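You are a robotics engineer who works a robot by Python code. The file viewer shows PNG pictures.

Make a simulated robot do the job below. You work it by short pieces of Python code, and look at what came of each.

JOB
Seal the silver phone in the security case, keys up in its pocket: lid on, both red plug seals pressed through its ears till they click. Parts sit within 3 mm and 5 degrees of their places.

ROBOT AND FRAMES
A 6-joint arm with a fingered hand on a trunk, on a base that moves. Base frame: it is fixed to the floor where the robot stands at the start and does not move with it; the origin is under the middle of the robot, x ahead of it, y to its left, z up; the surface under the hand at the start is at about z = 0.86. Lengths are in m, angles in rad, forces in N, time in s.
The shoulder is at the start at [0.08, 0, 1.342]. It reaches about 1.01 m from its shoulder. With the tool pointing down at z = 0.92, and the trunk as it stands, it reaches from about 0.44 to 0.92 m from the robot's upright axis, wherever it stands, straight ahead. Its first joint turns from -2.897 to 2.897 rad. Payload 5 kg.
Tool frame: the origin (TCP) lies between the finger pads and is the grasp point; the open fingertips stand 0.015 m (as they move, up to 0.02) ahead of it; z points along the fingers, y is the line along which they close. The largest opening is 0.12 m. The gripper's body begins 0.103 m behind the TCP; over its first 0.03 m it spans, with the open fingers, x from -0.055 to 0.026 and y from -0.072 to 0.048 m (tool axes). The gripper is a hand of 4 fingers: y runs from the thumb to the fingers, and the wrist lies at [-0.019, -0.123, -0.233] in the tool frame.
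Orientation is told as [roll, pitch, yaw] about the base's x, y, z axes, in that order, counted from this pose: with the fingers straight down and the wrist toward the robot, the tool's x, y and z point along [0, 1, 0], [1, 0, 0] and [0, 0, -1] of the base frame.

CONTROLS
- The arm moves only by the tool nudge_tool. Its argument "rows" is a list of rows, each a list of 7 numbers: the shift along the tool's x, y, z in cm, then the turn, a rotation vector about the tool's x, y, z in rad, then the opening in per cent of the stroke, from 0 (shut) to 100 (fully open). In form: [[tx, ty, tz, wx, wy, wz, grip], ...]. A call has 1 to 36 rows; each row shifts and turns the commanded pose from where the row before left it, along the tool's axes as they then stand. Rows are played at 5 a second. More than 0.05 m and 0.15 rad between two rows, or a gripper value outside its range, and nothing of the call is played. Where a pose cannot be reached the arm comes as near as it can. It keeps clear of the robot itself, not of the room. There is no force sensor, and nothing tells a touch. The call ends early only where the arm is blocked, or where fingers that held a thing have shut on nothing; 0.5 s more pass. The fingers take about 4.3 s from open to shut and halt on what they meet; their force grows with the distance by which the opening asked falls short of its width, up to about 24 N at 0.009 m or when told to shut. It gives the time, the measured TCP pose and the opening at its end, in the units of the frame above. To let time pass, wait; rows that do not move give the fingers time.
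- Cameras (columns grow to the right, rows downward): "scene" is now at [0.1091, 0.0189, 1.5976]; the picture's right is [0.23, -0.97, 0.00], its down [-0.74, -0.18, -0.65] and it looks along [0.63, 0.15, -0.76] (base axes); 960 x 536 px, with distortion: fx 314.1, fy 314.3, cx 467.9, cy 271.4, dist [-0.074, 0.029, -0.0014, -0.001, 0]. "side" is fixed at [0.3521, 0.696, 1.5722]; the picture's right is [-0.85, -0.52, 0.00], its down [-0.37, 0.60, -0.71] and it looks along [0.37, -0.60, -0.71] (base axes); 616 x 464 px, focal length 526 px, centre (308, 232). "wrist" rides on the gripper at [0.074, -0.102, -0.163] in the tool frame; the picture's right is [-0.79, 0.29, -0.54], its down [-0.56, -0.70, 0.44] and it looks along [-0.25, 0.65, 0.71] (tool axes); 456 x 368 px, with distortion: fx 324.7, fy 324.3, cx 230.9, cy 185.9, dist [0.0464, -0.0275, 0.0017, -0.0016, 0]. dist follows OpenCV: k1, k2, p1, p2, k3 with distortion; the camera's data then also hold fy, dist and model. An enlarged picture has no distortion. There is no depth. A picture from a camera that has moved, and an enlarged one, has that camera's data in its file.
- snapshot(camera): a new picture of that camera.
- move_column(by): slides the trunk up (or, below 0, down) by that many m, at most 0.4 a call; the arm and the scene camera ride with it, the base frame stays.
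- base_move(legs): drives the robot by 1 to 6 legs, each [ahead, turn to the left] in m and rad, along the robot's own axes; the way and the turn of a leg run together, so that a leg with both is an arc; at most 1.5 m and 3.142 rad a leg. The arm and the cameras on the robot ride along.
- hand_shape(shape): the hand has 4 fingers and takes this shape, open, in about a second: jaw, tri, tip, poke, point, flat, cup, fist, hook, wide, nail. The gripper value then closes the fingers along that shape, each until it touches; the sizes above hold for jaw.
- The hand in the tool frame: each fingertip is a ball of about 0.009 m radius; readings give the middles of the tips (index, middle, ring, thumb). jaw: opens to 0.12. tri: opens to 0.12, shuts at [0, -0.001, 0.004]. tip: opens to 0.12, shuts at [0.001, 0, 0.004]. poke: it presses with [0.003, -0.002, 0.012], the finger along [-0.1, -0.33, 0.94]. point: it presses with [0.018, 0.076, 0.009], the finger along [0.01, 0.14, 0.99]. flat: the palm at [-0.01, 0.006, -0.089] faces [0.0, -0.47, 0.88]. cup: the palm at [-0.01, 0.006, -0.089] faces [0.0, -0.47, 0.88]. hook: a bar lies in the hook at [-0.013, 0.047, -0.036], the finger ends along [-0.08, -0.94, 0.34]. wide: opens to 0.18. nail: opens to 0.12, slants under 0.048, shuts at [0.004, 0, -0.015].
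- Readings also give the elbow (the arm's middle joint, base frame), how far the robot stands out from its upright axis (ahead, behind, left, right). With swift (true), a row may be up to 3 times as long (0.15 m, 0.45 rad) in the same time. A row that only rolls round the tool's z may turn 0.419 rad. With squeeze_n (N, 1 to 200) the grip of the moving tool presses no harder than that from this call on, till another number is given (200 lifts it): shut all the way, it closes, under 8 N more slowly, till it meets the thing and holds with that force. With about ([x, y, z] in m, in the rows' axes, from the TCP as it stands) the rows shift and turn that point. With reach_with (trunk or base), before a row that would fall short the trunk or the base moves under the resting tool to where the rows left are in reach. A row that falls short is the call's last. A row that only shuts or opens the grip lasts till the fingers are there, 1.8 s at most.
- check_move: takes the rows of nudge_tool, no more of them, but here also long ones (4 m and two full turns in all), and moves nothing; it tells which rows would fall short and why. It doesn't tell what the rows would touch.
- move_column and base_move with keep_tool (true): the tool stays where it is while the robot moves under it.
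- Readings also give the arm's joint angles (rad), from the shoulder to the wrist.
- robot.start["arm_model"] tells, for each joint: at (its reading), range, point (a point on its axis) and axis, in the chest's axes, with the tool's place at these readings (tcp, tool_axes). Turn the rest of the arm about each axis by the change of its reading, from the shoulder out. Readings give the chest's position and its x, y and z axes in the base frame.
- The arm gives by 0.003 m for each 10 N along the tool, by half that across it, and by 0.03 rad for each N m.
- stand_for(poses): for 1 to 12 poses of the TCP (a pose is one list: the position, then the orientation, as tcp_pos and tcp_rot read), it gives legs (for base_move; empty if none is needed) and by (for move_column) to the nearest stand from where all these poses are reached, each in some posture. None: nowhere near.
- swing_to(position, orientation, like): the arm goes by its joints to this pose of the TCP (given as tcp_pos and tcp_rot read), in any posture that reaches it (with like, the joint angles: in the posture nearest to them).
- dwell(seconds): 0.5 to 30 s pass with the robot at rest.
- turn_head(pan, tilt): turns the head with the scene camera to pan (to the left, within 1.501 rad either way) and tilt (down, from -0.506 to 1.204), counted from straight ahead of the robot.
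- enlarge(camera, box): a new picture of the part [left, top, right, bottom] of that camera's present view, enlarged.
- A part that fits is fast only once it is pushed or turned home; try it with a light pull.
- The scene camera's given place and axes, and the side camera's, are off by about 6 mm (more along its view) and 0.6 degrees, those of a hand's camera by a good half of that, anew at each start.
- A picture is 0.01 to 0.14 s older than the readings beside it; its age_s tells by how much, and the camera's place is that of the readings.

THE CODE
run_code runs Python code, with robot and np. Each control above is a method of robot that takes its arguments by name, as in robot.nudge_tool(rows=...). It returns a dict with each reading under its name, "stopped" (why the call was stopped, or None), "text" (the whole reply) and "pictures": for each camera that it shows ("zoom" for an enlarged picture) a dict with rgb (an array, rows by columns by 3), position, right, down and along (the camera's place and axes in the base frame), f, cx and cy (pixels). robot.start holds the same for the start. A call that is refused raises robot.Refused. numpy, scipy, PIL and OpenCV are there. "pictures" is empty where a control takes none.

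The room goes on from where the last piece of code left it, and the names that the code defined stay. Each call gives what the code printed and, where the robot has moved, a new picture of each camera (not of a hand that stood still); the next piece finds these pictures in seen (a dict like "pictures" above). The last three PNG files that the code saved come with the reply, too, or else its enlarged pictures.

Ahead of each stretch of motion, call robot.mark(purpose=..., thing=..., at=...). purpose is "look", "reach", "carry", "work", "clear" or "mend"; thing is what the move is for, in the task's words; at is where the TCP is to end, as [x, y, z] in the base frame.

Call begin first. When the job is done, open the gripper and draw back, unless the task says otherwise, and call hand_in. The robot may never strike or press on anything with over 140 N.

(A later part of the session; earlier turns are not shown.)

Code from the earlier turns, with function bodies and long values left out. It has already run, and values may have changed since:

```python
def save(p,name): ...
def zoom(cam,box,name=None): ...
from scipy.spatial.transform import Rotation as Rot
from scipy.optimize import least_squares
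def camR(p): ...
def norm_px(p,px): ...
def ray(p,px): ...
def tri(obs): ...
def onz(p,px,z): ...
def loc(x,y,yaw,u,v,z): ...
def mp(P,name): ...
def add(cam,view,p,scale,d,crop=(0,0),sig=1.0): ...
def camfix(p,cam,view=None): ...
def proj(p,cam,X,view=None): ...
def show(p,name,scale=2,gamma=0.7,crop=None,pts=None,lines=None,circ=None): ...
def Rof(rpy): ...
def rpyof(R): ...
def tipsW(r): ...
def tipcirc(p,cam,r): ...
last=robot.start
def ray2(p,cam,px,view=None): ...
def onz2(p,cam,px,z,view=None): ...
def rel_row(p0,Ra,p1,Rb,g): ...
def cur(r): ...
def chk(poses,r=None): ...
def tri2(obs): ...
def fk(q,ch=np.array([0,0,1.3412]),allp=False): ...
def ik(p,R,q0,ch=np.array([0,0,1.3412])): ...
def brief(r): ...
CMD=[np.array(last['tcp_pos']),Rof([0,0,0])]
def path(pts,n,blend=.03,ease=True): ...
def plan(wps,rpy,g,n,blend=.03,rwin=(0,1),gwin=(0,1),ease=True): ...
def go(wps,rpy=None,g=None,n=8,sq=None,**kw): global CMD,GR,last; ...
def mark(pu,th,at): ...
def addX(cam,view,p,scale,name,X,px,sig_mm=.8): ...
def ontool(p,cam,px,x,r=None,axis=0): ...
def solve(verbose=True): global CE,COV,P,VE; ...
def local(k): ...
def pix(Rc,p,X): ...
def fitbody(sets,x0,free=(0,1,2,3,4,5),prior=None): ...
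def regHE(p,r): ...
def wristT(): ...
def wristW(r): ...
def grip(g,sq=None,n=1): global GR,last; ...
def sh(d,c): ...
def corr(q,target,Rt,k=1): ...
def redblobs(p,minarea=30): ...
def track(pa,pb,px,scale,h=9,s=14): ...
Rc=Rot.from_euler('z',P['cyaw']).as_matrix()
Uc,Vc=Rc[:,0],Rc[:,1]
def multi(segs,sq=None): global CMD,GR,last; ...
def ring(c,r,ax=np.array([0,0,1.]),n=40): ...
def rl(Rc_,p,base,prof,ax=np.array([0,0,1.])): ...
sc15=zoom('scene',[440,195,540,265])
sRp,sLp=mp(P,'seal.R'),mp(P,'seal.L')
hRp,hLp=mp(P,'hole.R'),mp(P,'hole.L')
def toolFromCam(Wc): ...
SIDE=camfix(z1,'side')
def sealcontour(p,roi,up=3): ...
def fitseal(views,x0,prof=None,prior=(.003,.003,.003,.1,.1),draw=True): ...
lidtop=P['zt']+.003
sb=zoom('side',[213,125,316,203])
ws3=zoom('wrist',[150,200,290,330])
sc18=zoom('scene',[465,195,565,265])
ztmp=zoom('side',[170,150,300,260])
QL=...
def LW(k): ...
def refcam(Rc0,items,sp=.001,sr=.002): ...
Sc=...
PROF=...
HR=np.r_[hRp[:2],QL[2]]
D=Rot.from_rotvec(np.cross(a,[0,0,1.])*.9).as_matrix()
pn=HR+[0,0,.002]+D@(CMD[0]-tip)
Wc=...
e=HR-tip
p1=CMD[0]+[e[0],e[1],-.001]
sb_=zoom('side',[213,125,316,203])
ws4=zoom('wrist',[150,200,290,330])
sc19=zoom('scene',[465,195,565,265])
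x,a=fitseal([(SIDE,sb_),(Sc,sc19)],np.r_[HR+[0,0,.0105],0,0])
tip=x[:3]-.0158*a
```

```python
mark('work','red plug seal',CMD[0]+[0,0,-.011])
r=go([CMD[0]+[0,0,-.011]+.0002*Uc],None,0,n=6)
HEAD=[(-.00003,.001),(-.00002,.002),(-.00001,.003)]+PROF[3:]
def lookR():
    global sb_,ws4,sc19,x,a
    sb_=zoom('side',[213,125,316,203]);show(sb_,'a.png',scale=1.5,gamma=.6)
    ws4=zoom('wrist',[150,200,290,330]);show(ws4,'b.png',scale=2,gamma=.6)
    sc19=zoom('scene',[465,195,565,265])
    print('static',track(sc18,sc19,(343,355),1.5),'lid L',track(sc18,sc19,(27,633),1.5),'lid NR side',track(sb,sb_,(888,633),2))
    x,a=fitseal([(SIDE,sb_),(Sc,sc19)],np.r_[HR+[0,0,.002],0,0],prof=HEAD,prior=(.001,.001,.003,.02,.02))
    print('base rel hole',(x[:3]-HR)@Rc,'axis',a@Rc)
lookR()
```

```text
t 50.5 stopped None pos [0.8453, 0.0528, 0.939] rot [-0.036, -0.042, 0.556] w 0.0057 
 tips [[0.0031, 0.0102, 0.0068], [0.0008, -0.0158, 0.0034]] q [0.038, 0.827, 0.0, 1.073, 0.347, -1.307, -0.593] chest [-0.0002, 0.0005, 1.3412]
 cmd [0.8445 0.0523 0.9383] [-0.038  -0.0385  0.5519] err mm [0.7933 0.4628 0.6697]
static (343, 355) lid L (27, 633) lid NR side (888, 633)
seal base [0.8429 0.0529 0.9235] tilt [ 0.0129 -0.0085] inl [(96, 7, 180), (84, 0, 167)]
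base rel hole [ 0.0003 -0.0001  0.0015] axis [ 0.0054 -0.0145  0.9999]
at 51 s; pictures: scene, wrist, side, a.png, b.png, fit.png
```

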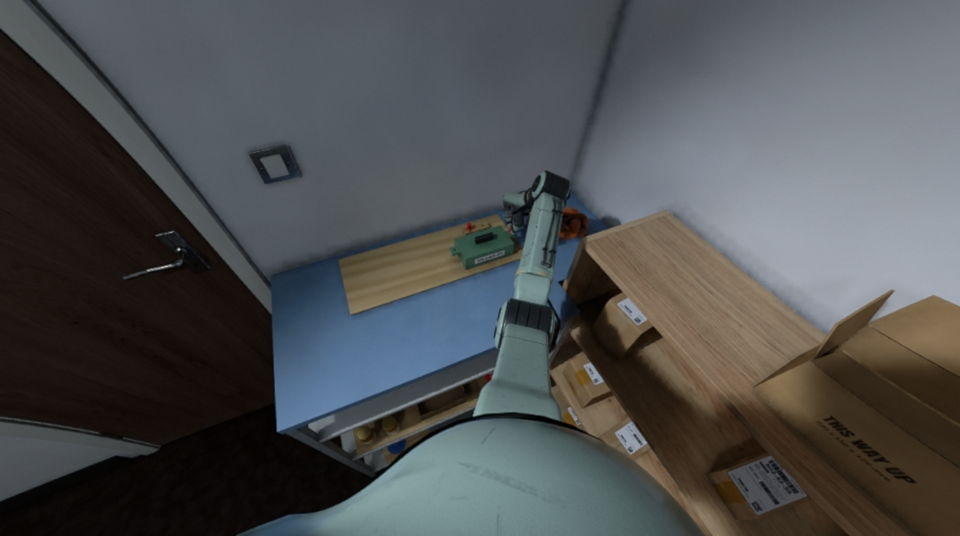

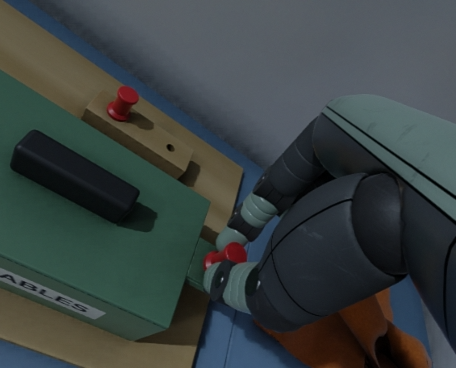

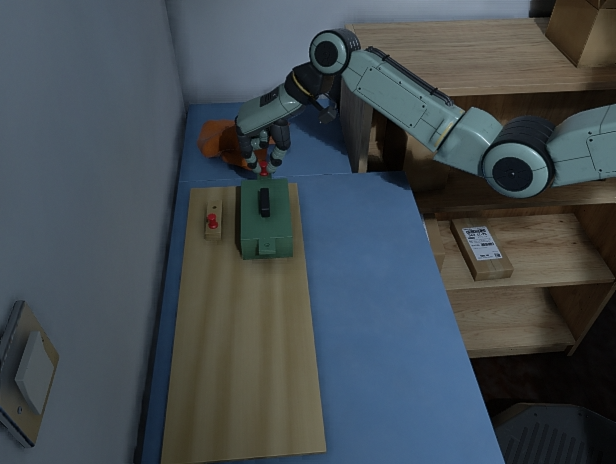

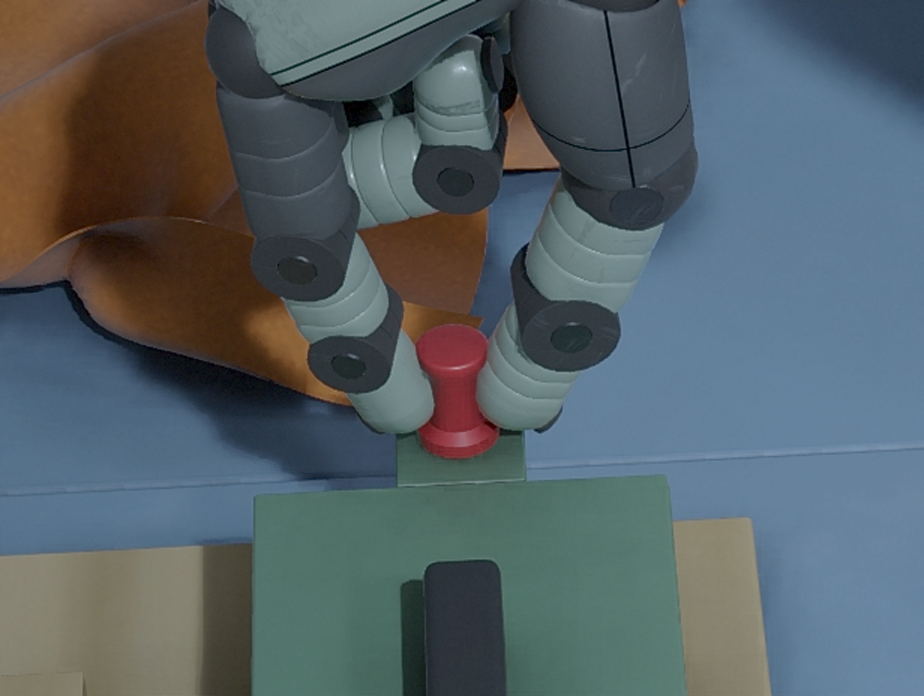

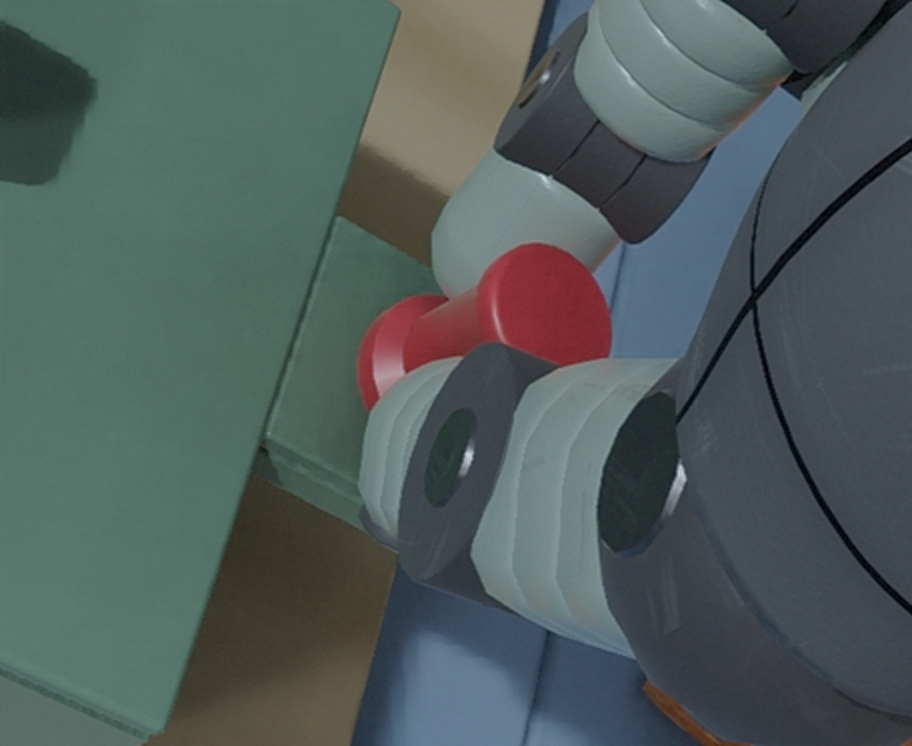

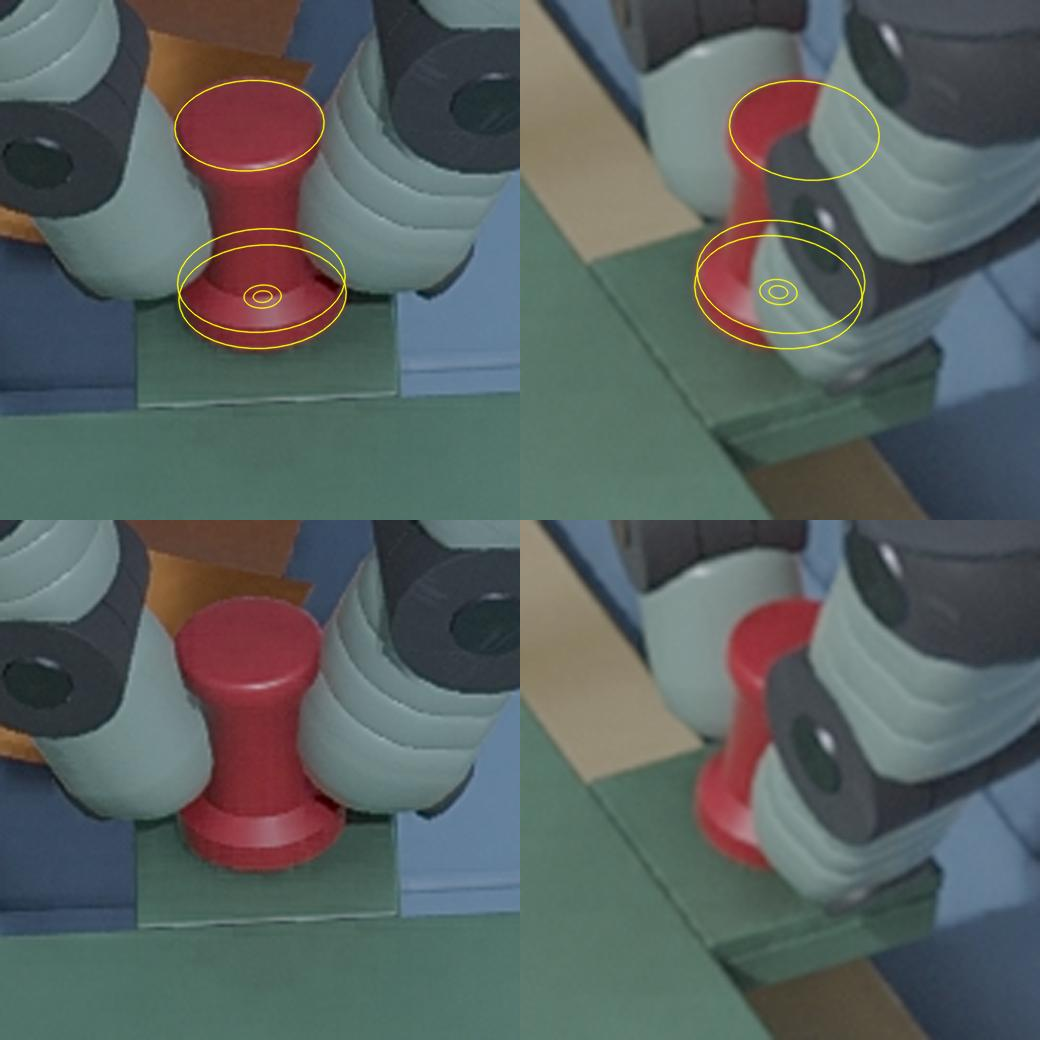

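```python
r=go([CMD[0]+[0,0,-.004]],None,0,n=4,sq=15)
lookR()
```

```text
t 51.4 stopped None pos [0.8452, 0.0537, 0.9379] rot [-0.036, -0.042, 0.556] w 0.0065 
 tips [[0.0032, 0.0104, 0.0053], [0.0008, -0.0158, 0.0034]] q [0.038, 0.824, 0.0, 1.073, 0.349, -1.302, -0.593] chest [-0.0005, -0.001, 1.341]
 cmd [0.8445 0.0523 0.9343] [-0.038  -0.0385  0.5519] err mm [0.6933 1.3628 3.5697]
static (343, 356) lid L (28, 633) lid NR side (888, 633)
seal base [0.8423 0.0529 0.9226] tilt [ 0.0065 -0.0118] inl [(103, 2, 179), (83, 1, 165)]
base rel hole [-0.0001  0.0002  0.0006] axis [-0.0017 -0.0133  0.9999]
at 51 s; pictures: scene, wrist, side, a.png, b.png, fit.png
```

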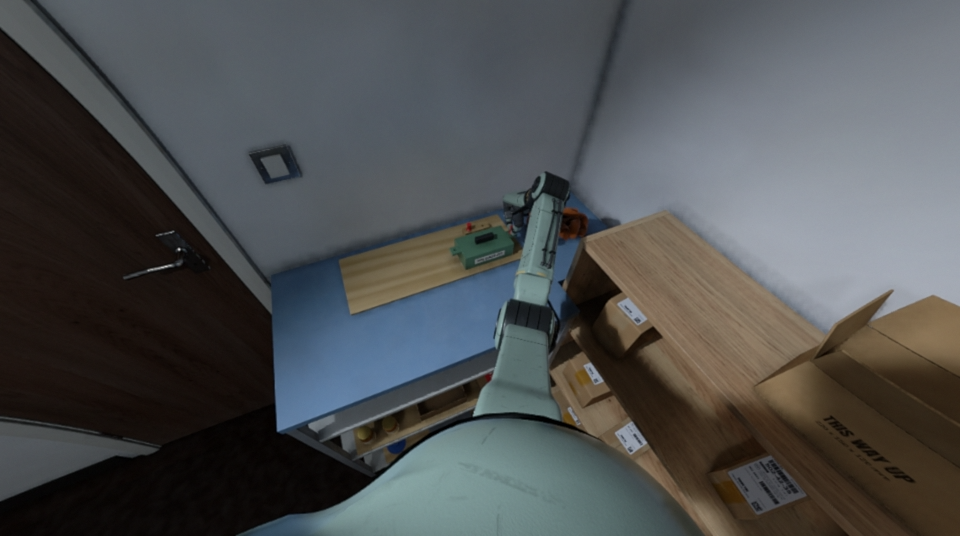

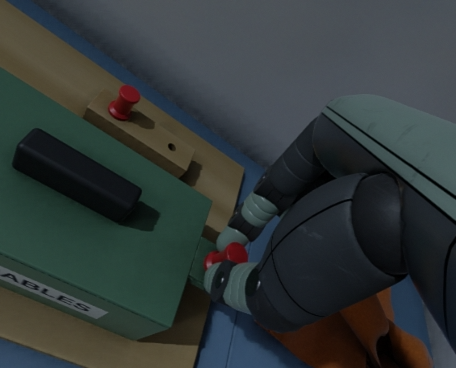

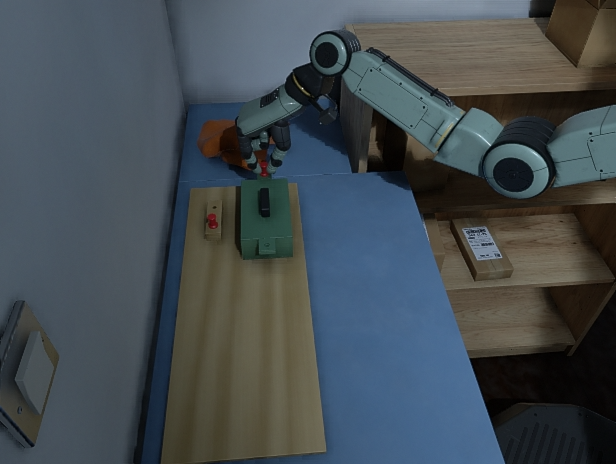

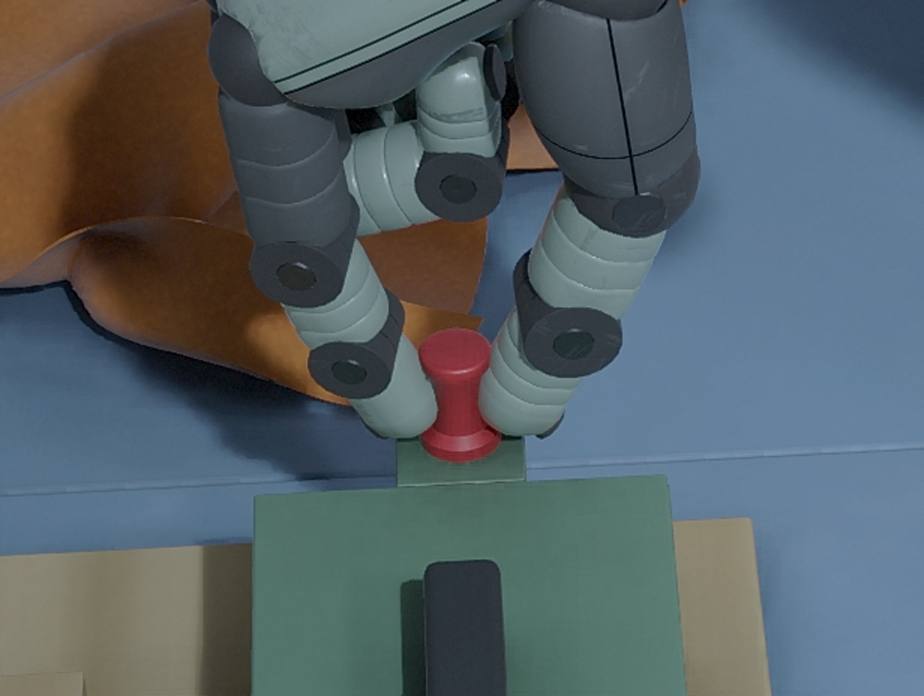

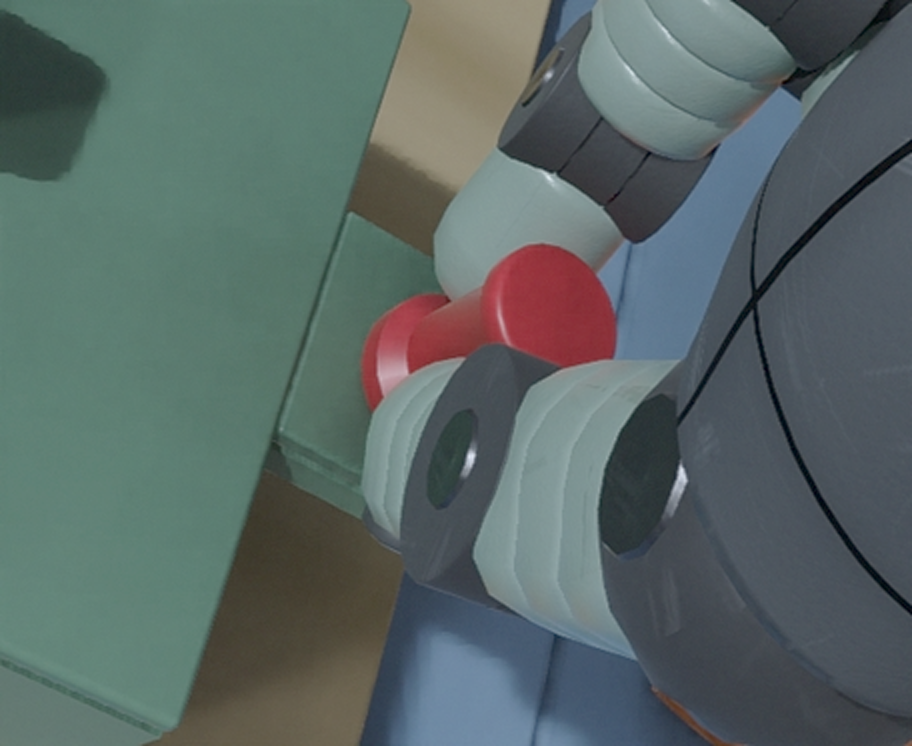

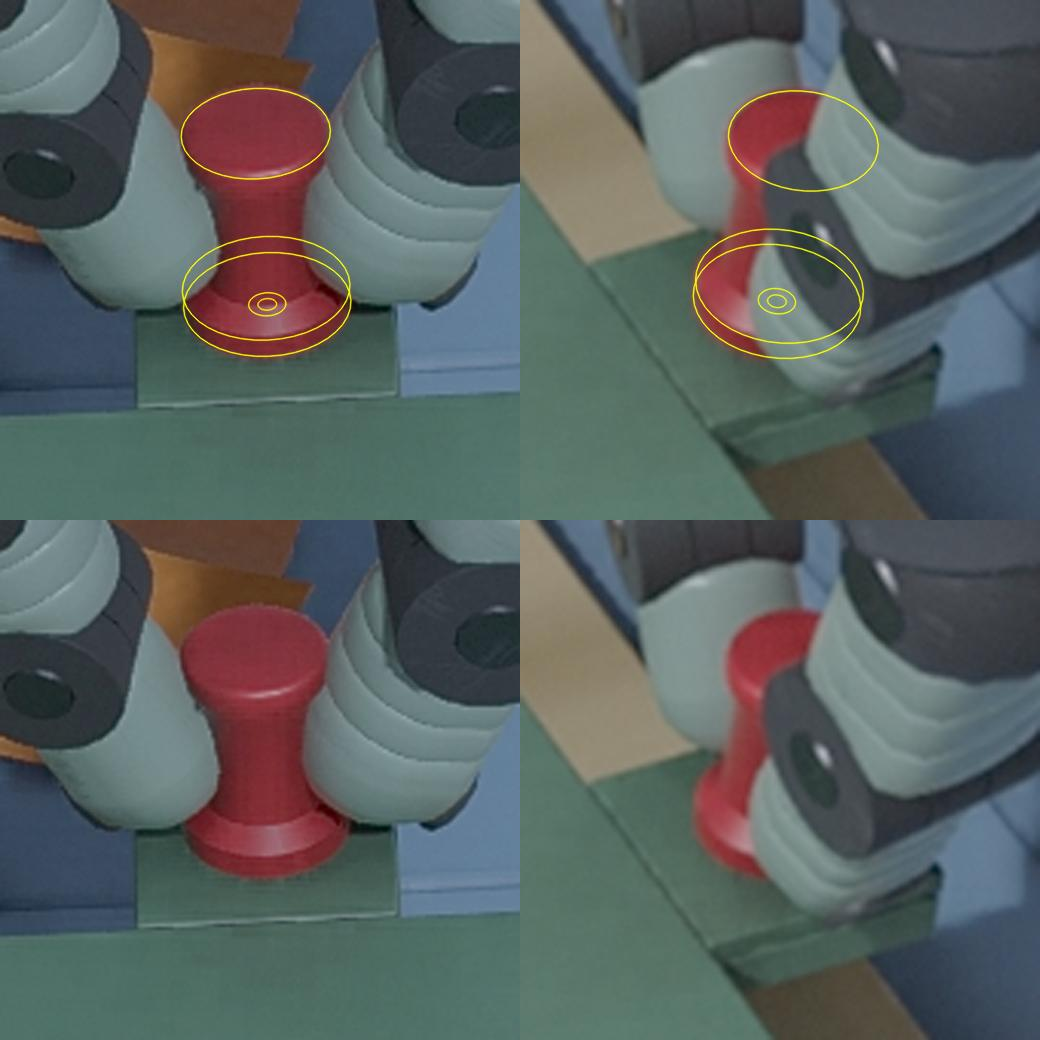

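```python
r=go([CMD[0]+[0,0,-.003]],None,0,n=3)
lookR()
```

```text
t 52.2 stopped None pos [0.8454, 0.0537, 0.9374] rot [-0.041, -0.046, 0.554] w 0.007 
 tips [[0.0032, 0.0104, 0.0053], [0.0008, -0.0158, 0.0034]] q [0.038, 0.822, 0.0, 1.072, 0.351, -1.295, -0.597] chest [-0.0024, -0.0014, 1.3411]
 cmd [0.8445 0.0523 0.9313] [-0.038  -0.0385  0.5519] err mm [0.8933 1.3628 6.0697]
static (343, 356) lid L (29, 633) lid NR side (888, 633)
seal base [0.8423 0.053  0.9227] tilt [ 0.0068 -0.0125] inl [(98, 6, 179), (81, 3, 166)]
base rel hole [-0.0001  0.0003  0.0007] axis [-0.0019 -0.0141  0.9999]
at 52 s; pictures: scene, wrist, side, a.png, b.png, fit.png
```

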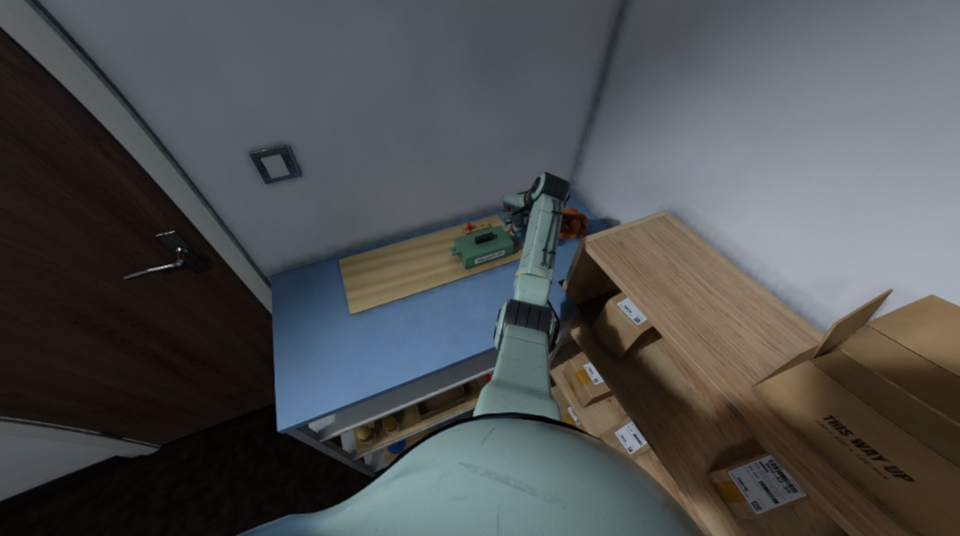

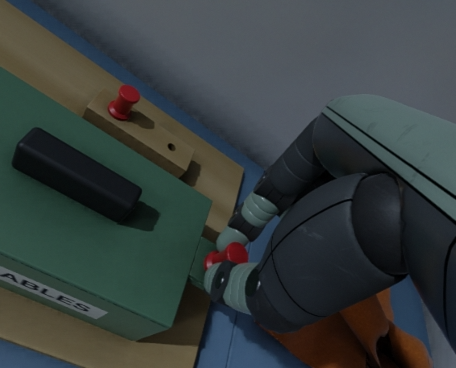

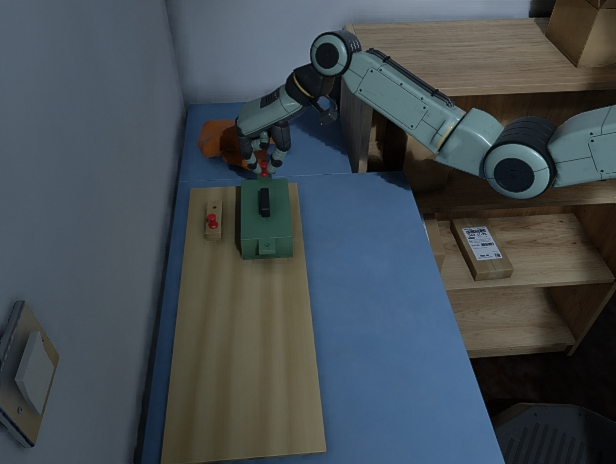

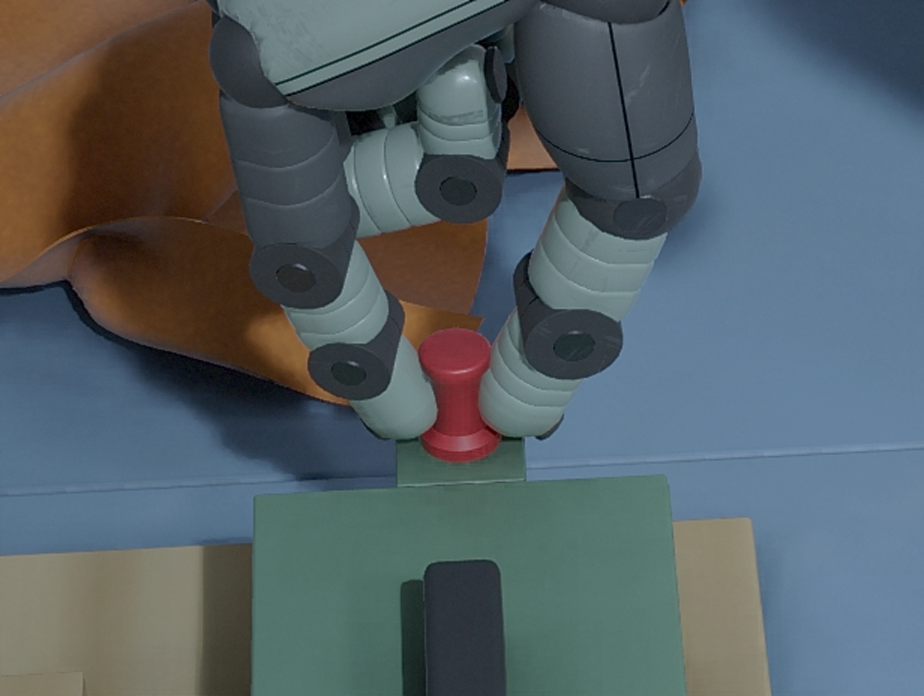

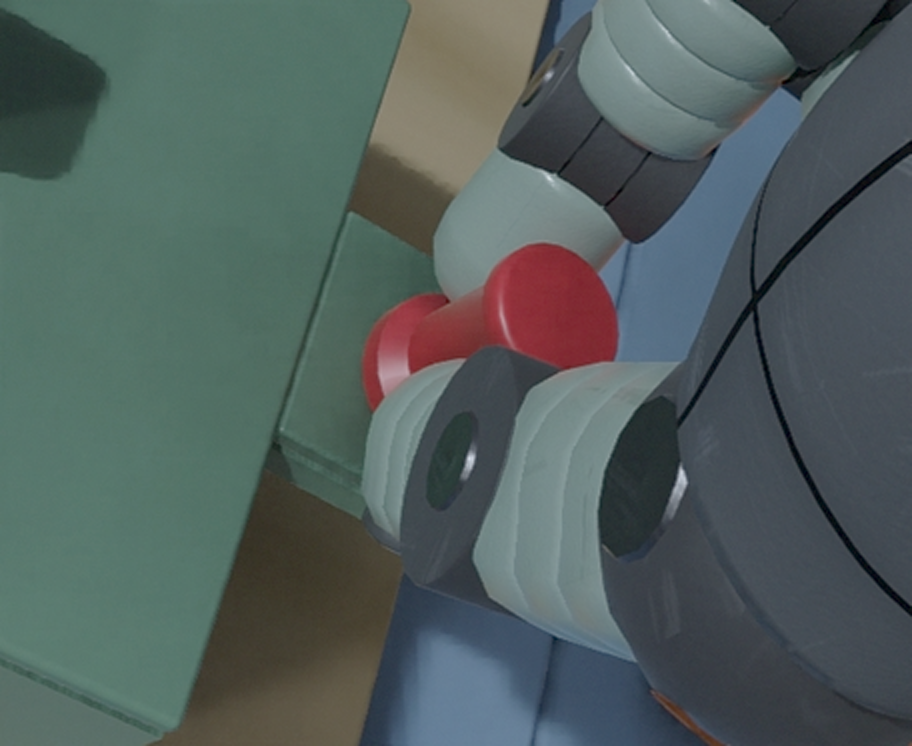

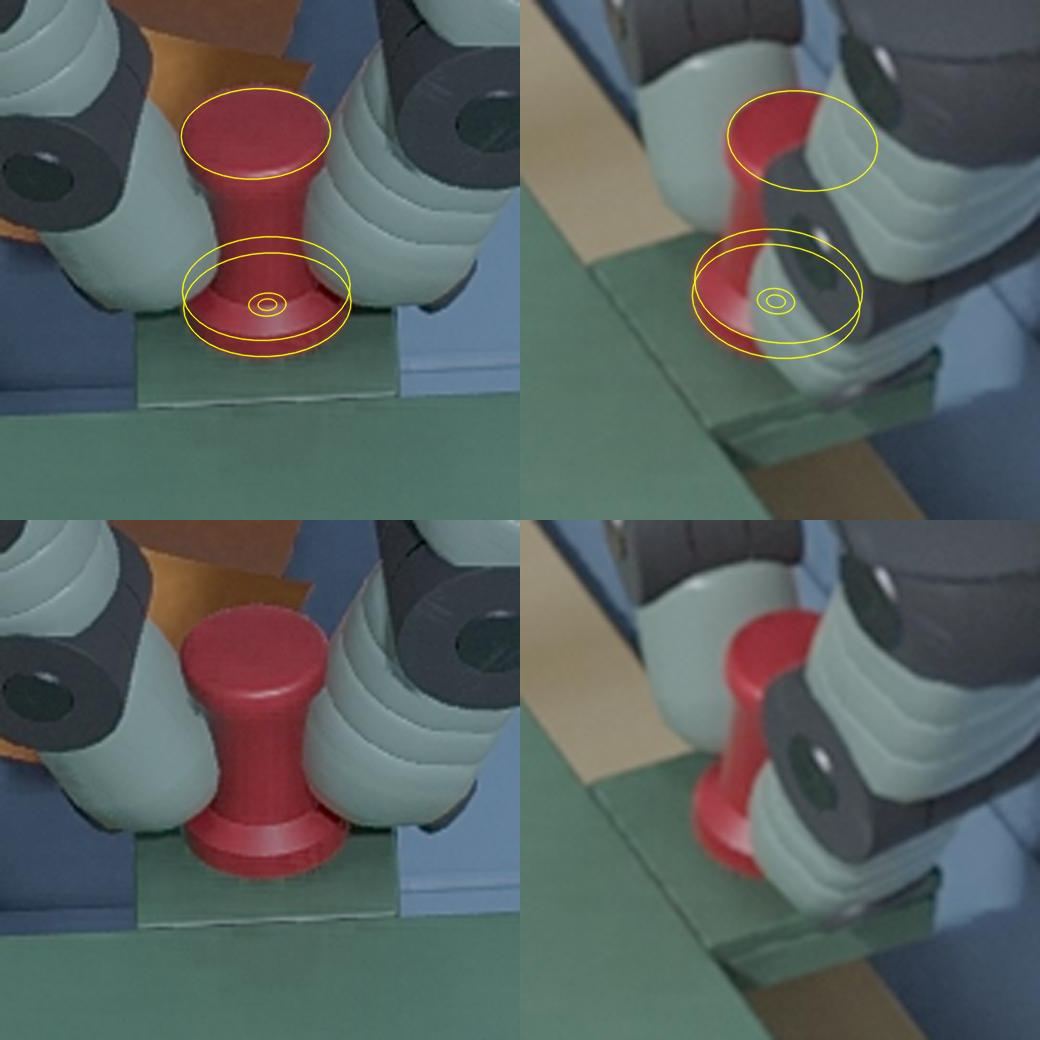

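```python
sb_home=sb_
r=go([np.r_[CMD[0][:2],.9425]],None,0,n=4,sq=12)
lookR();print('cap shift',track(sb_home,sb_,(455*4,350*4),6,h=16,s=10))
```

```text
t 53.3 stopped None pos [0.8452, 0.0528, 0.9395] rot [-0.036, -0.039, 0.556] w 0.0069 
 tips [[0.0032, 0.0104, 0.0053], [0.0008, -0.0158, 0.0034]] q [0.038, 0.826, 0.0, 1.075, 0.349, -1.309, -0.592] chest [0.0, 0.0005, 1.3417]
 cmd [0.8445 0.0523 0.9425] [-0.038  -0.0385  0.5519] err mm [ 0.6933  0.4628 -3.    ]
static (344, 355) lid L (28, 633) lid NR side (888, 633)
seal base [0.8425 0.0528 0.9226] tilt [ 0.0114 -0.012 ] inl [(104, 4, 180), (85, 2, 170)]
base rel hole [0.     0.     0.0006] axis [ 0.0021 -0.0164  0.9999]
cap shift (1818, 1399)
at 53 s; pictures: scene, wrist, side, a.png, b.png, fit.png
```

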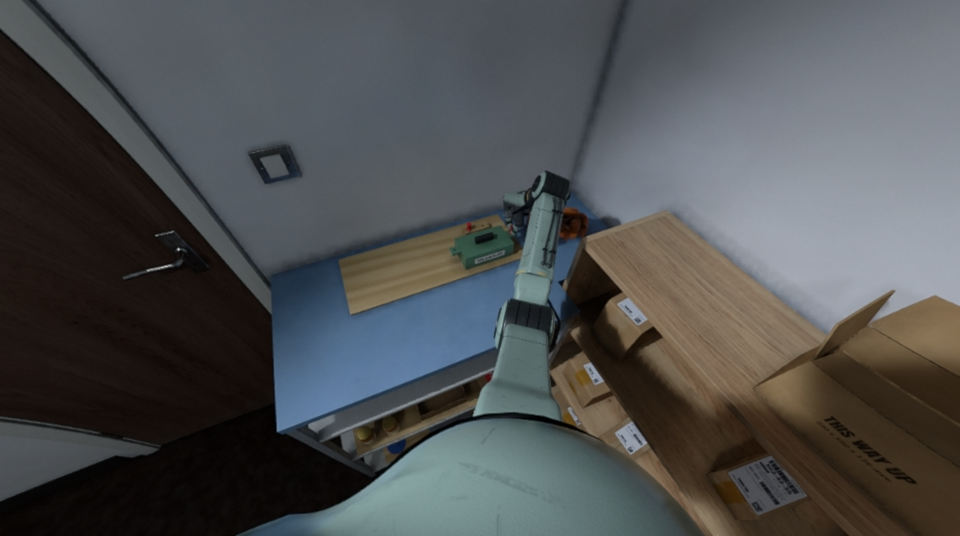

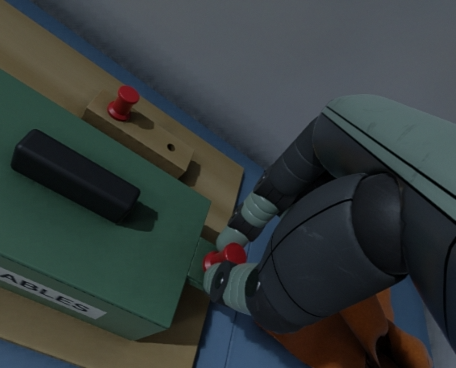

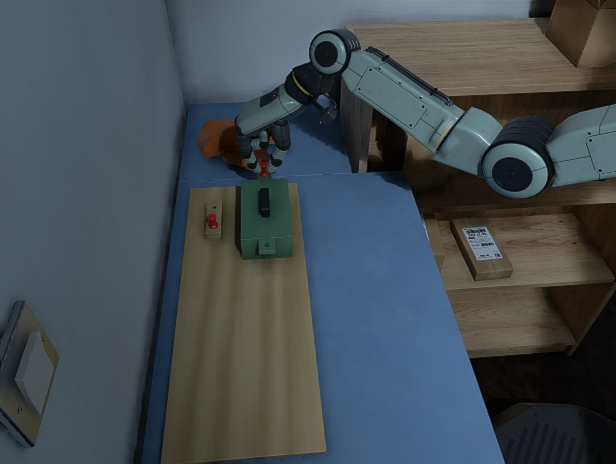

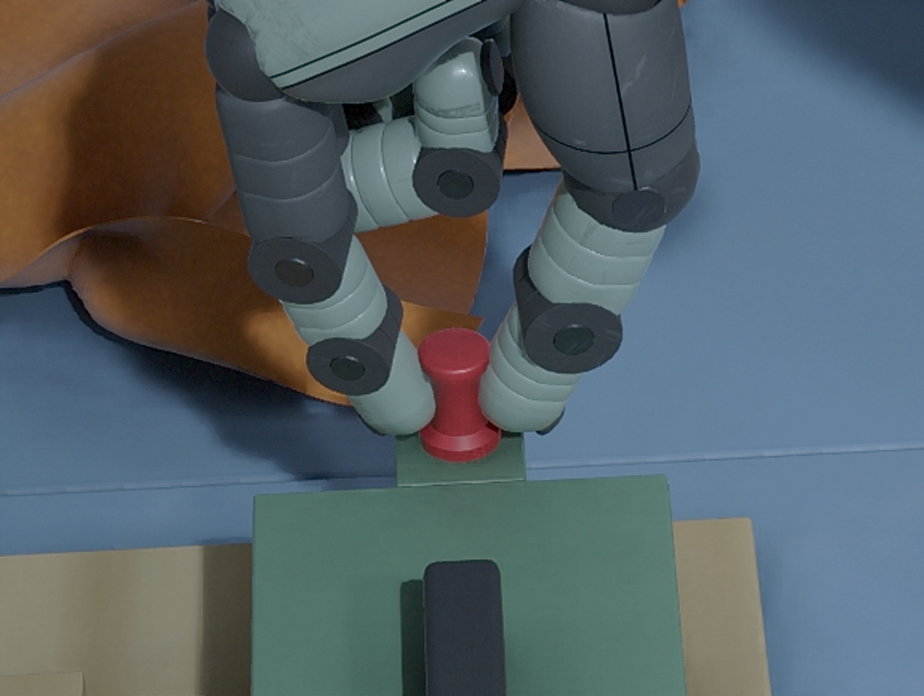

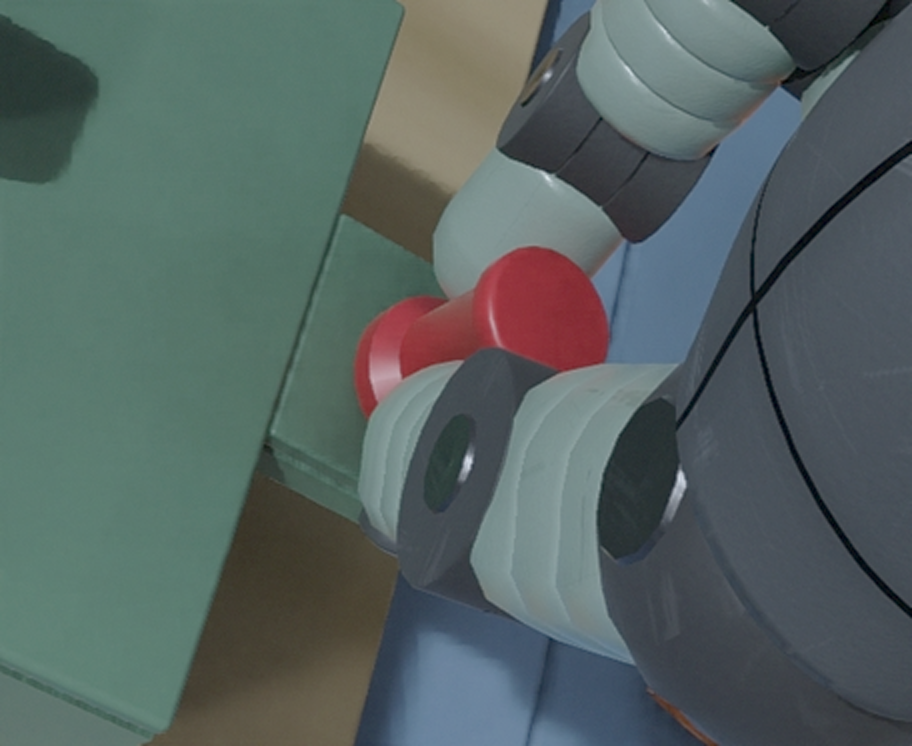

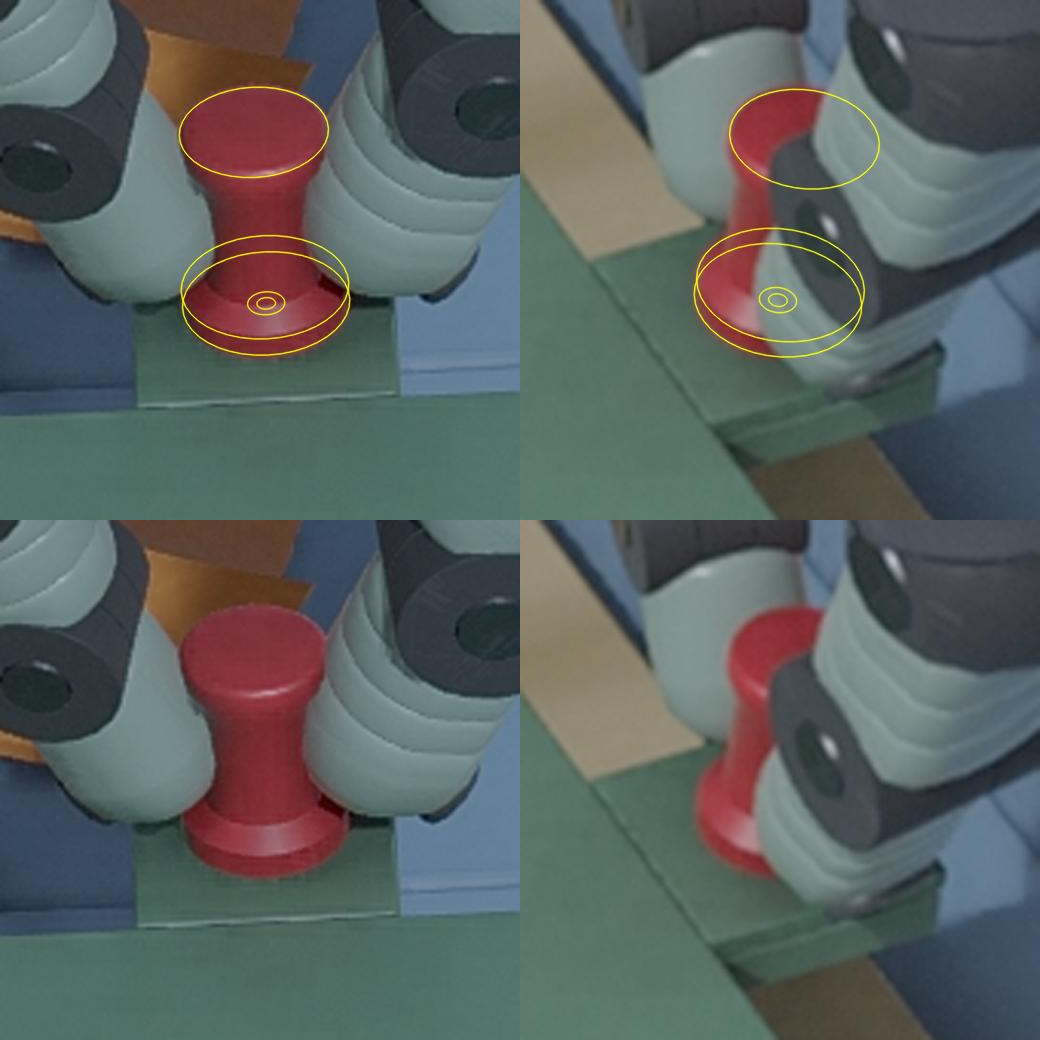

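```python
mark('clear','red plug seal',CMD[0])
r=grip(23)
Rs=Rof([-.015,-.05,.55]);midS=np.array([.0016,-.0024,.0045])
pgL=np.r_[sLp[:2],P['bz']+.0128]-Rs@midS
off=np.array([.0009,.0002,-.0007])
mark('reach','red plug seal',pgL)
r=go([CMD[0]+[0,0,.042],pgL-off+[0,0,.07],pgL-off+[0,0,.026]],Rs,23,n=14,blend=.02,rwin=(.15,.9))
sb2=zoom('side',[170,150,300,260]);show(sb2,'a.png',gamma=.6,circ=tipcirc(sb2,'side',last))
ws5=zoom('wrist',[90,170,310,368]);show(ws5,'b.png',scale=3,gamma=.6,circ=tipcirc(ws5,'wrist',last));regHE(ws5,last)
sc20=zoom('scene',[465,195,565,265]);show(sc20,'c.png',scale=3,gamma=.6,crop=(250,150,600,400))
```

```text
t 55.0 stopped None pos [0.847, 0.052, 0.9408] rot [-0.04, -0.039, 0.551] w 0.0284 
 tips [[0.0009, 0.0235, 0.0048], [0.0005, -0.0247, 0.003]] q [0.04, 0.829, 0.0, 1.075, 0.349, -1.307, -0.593] chest [-0.0001, 0.0003, 1.3419]
t 58.3 stopped None pos [0.8635, 0.1947, 0.9331] rot [-0.014, -0.048, 0.55] w 0.028 
 tips [[0.0009, 0.0235, 0.0048], [0.0005, -0.0247, 0.003]] q [-0.161, 0.918, 0.0, 0.867, 0.26, -1.14, -0.426] chest [-0.0002, 0.0003, 1.3419]
 cmd [0.8629 0.1941 0.9329] [-0.015 -0.05   0.55 ] err mm [0.561  0.6019 0.1547]
at 58 s; pictures: scene, wrist, side, a.png, b.png, c.png
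```

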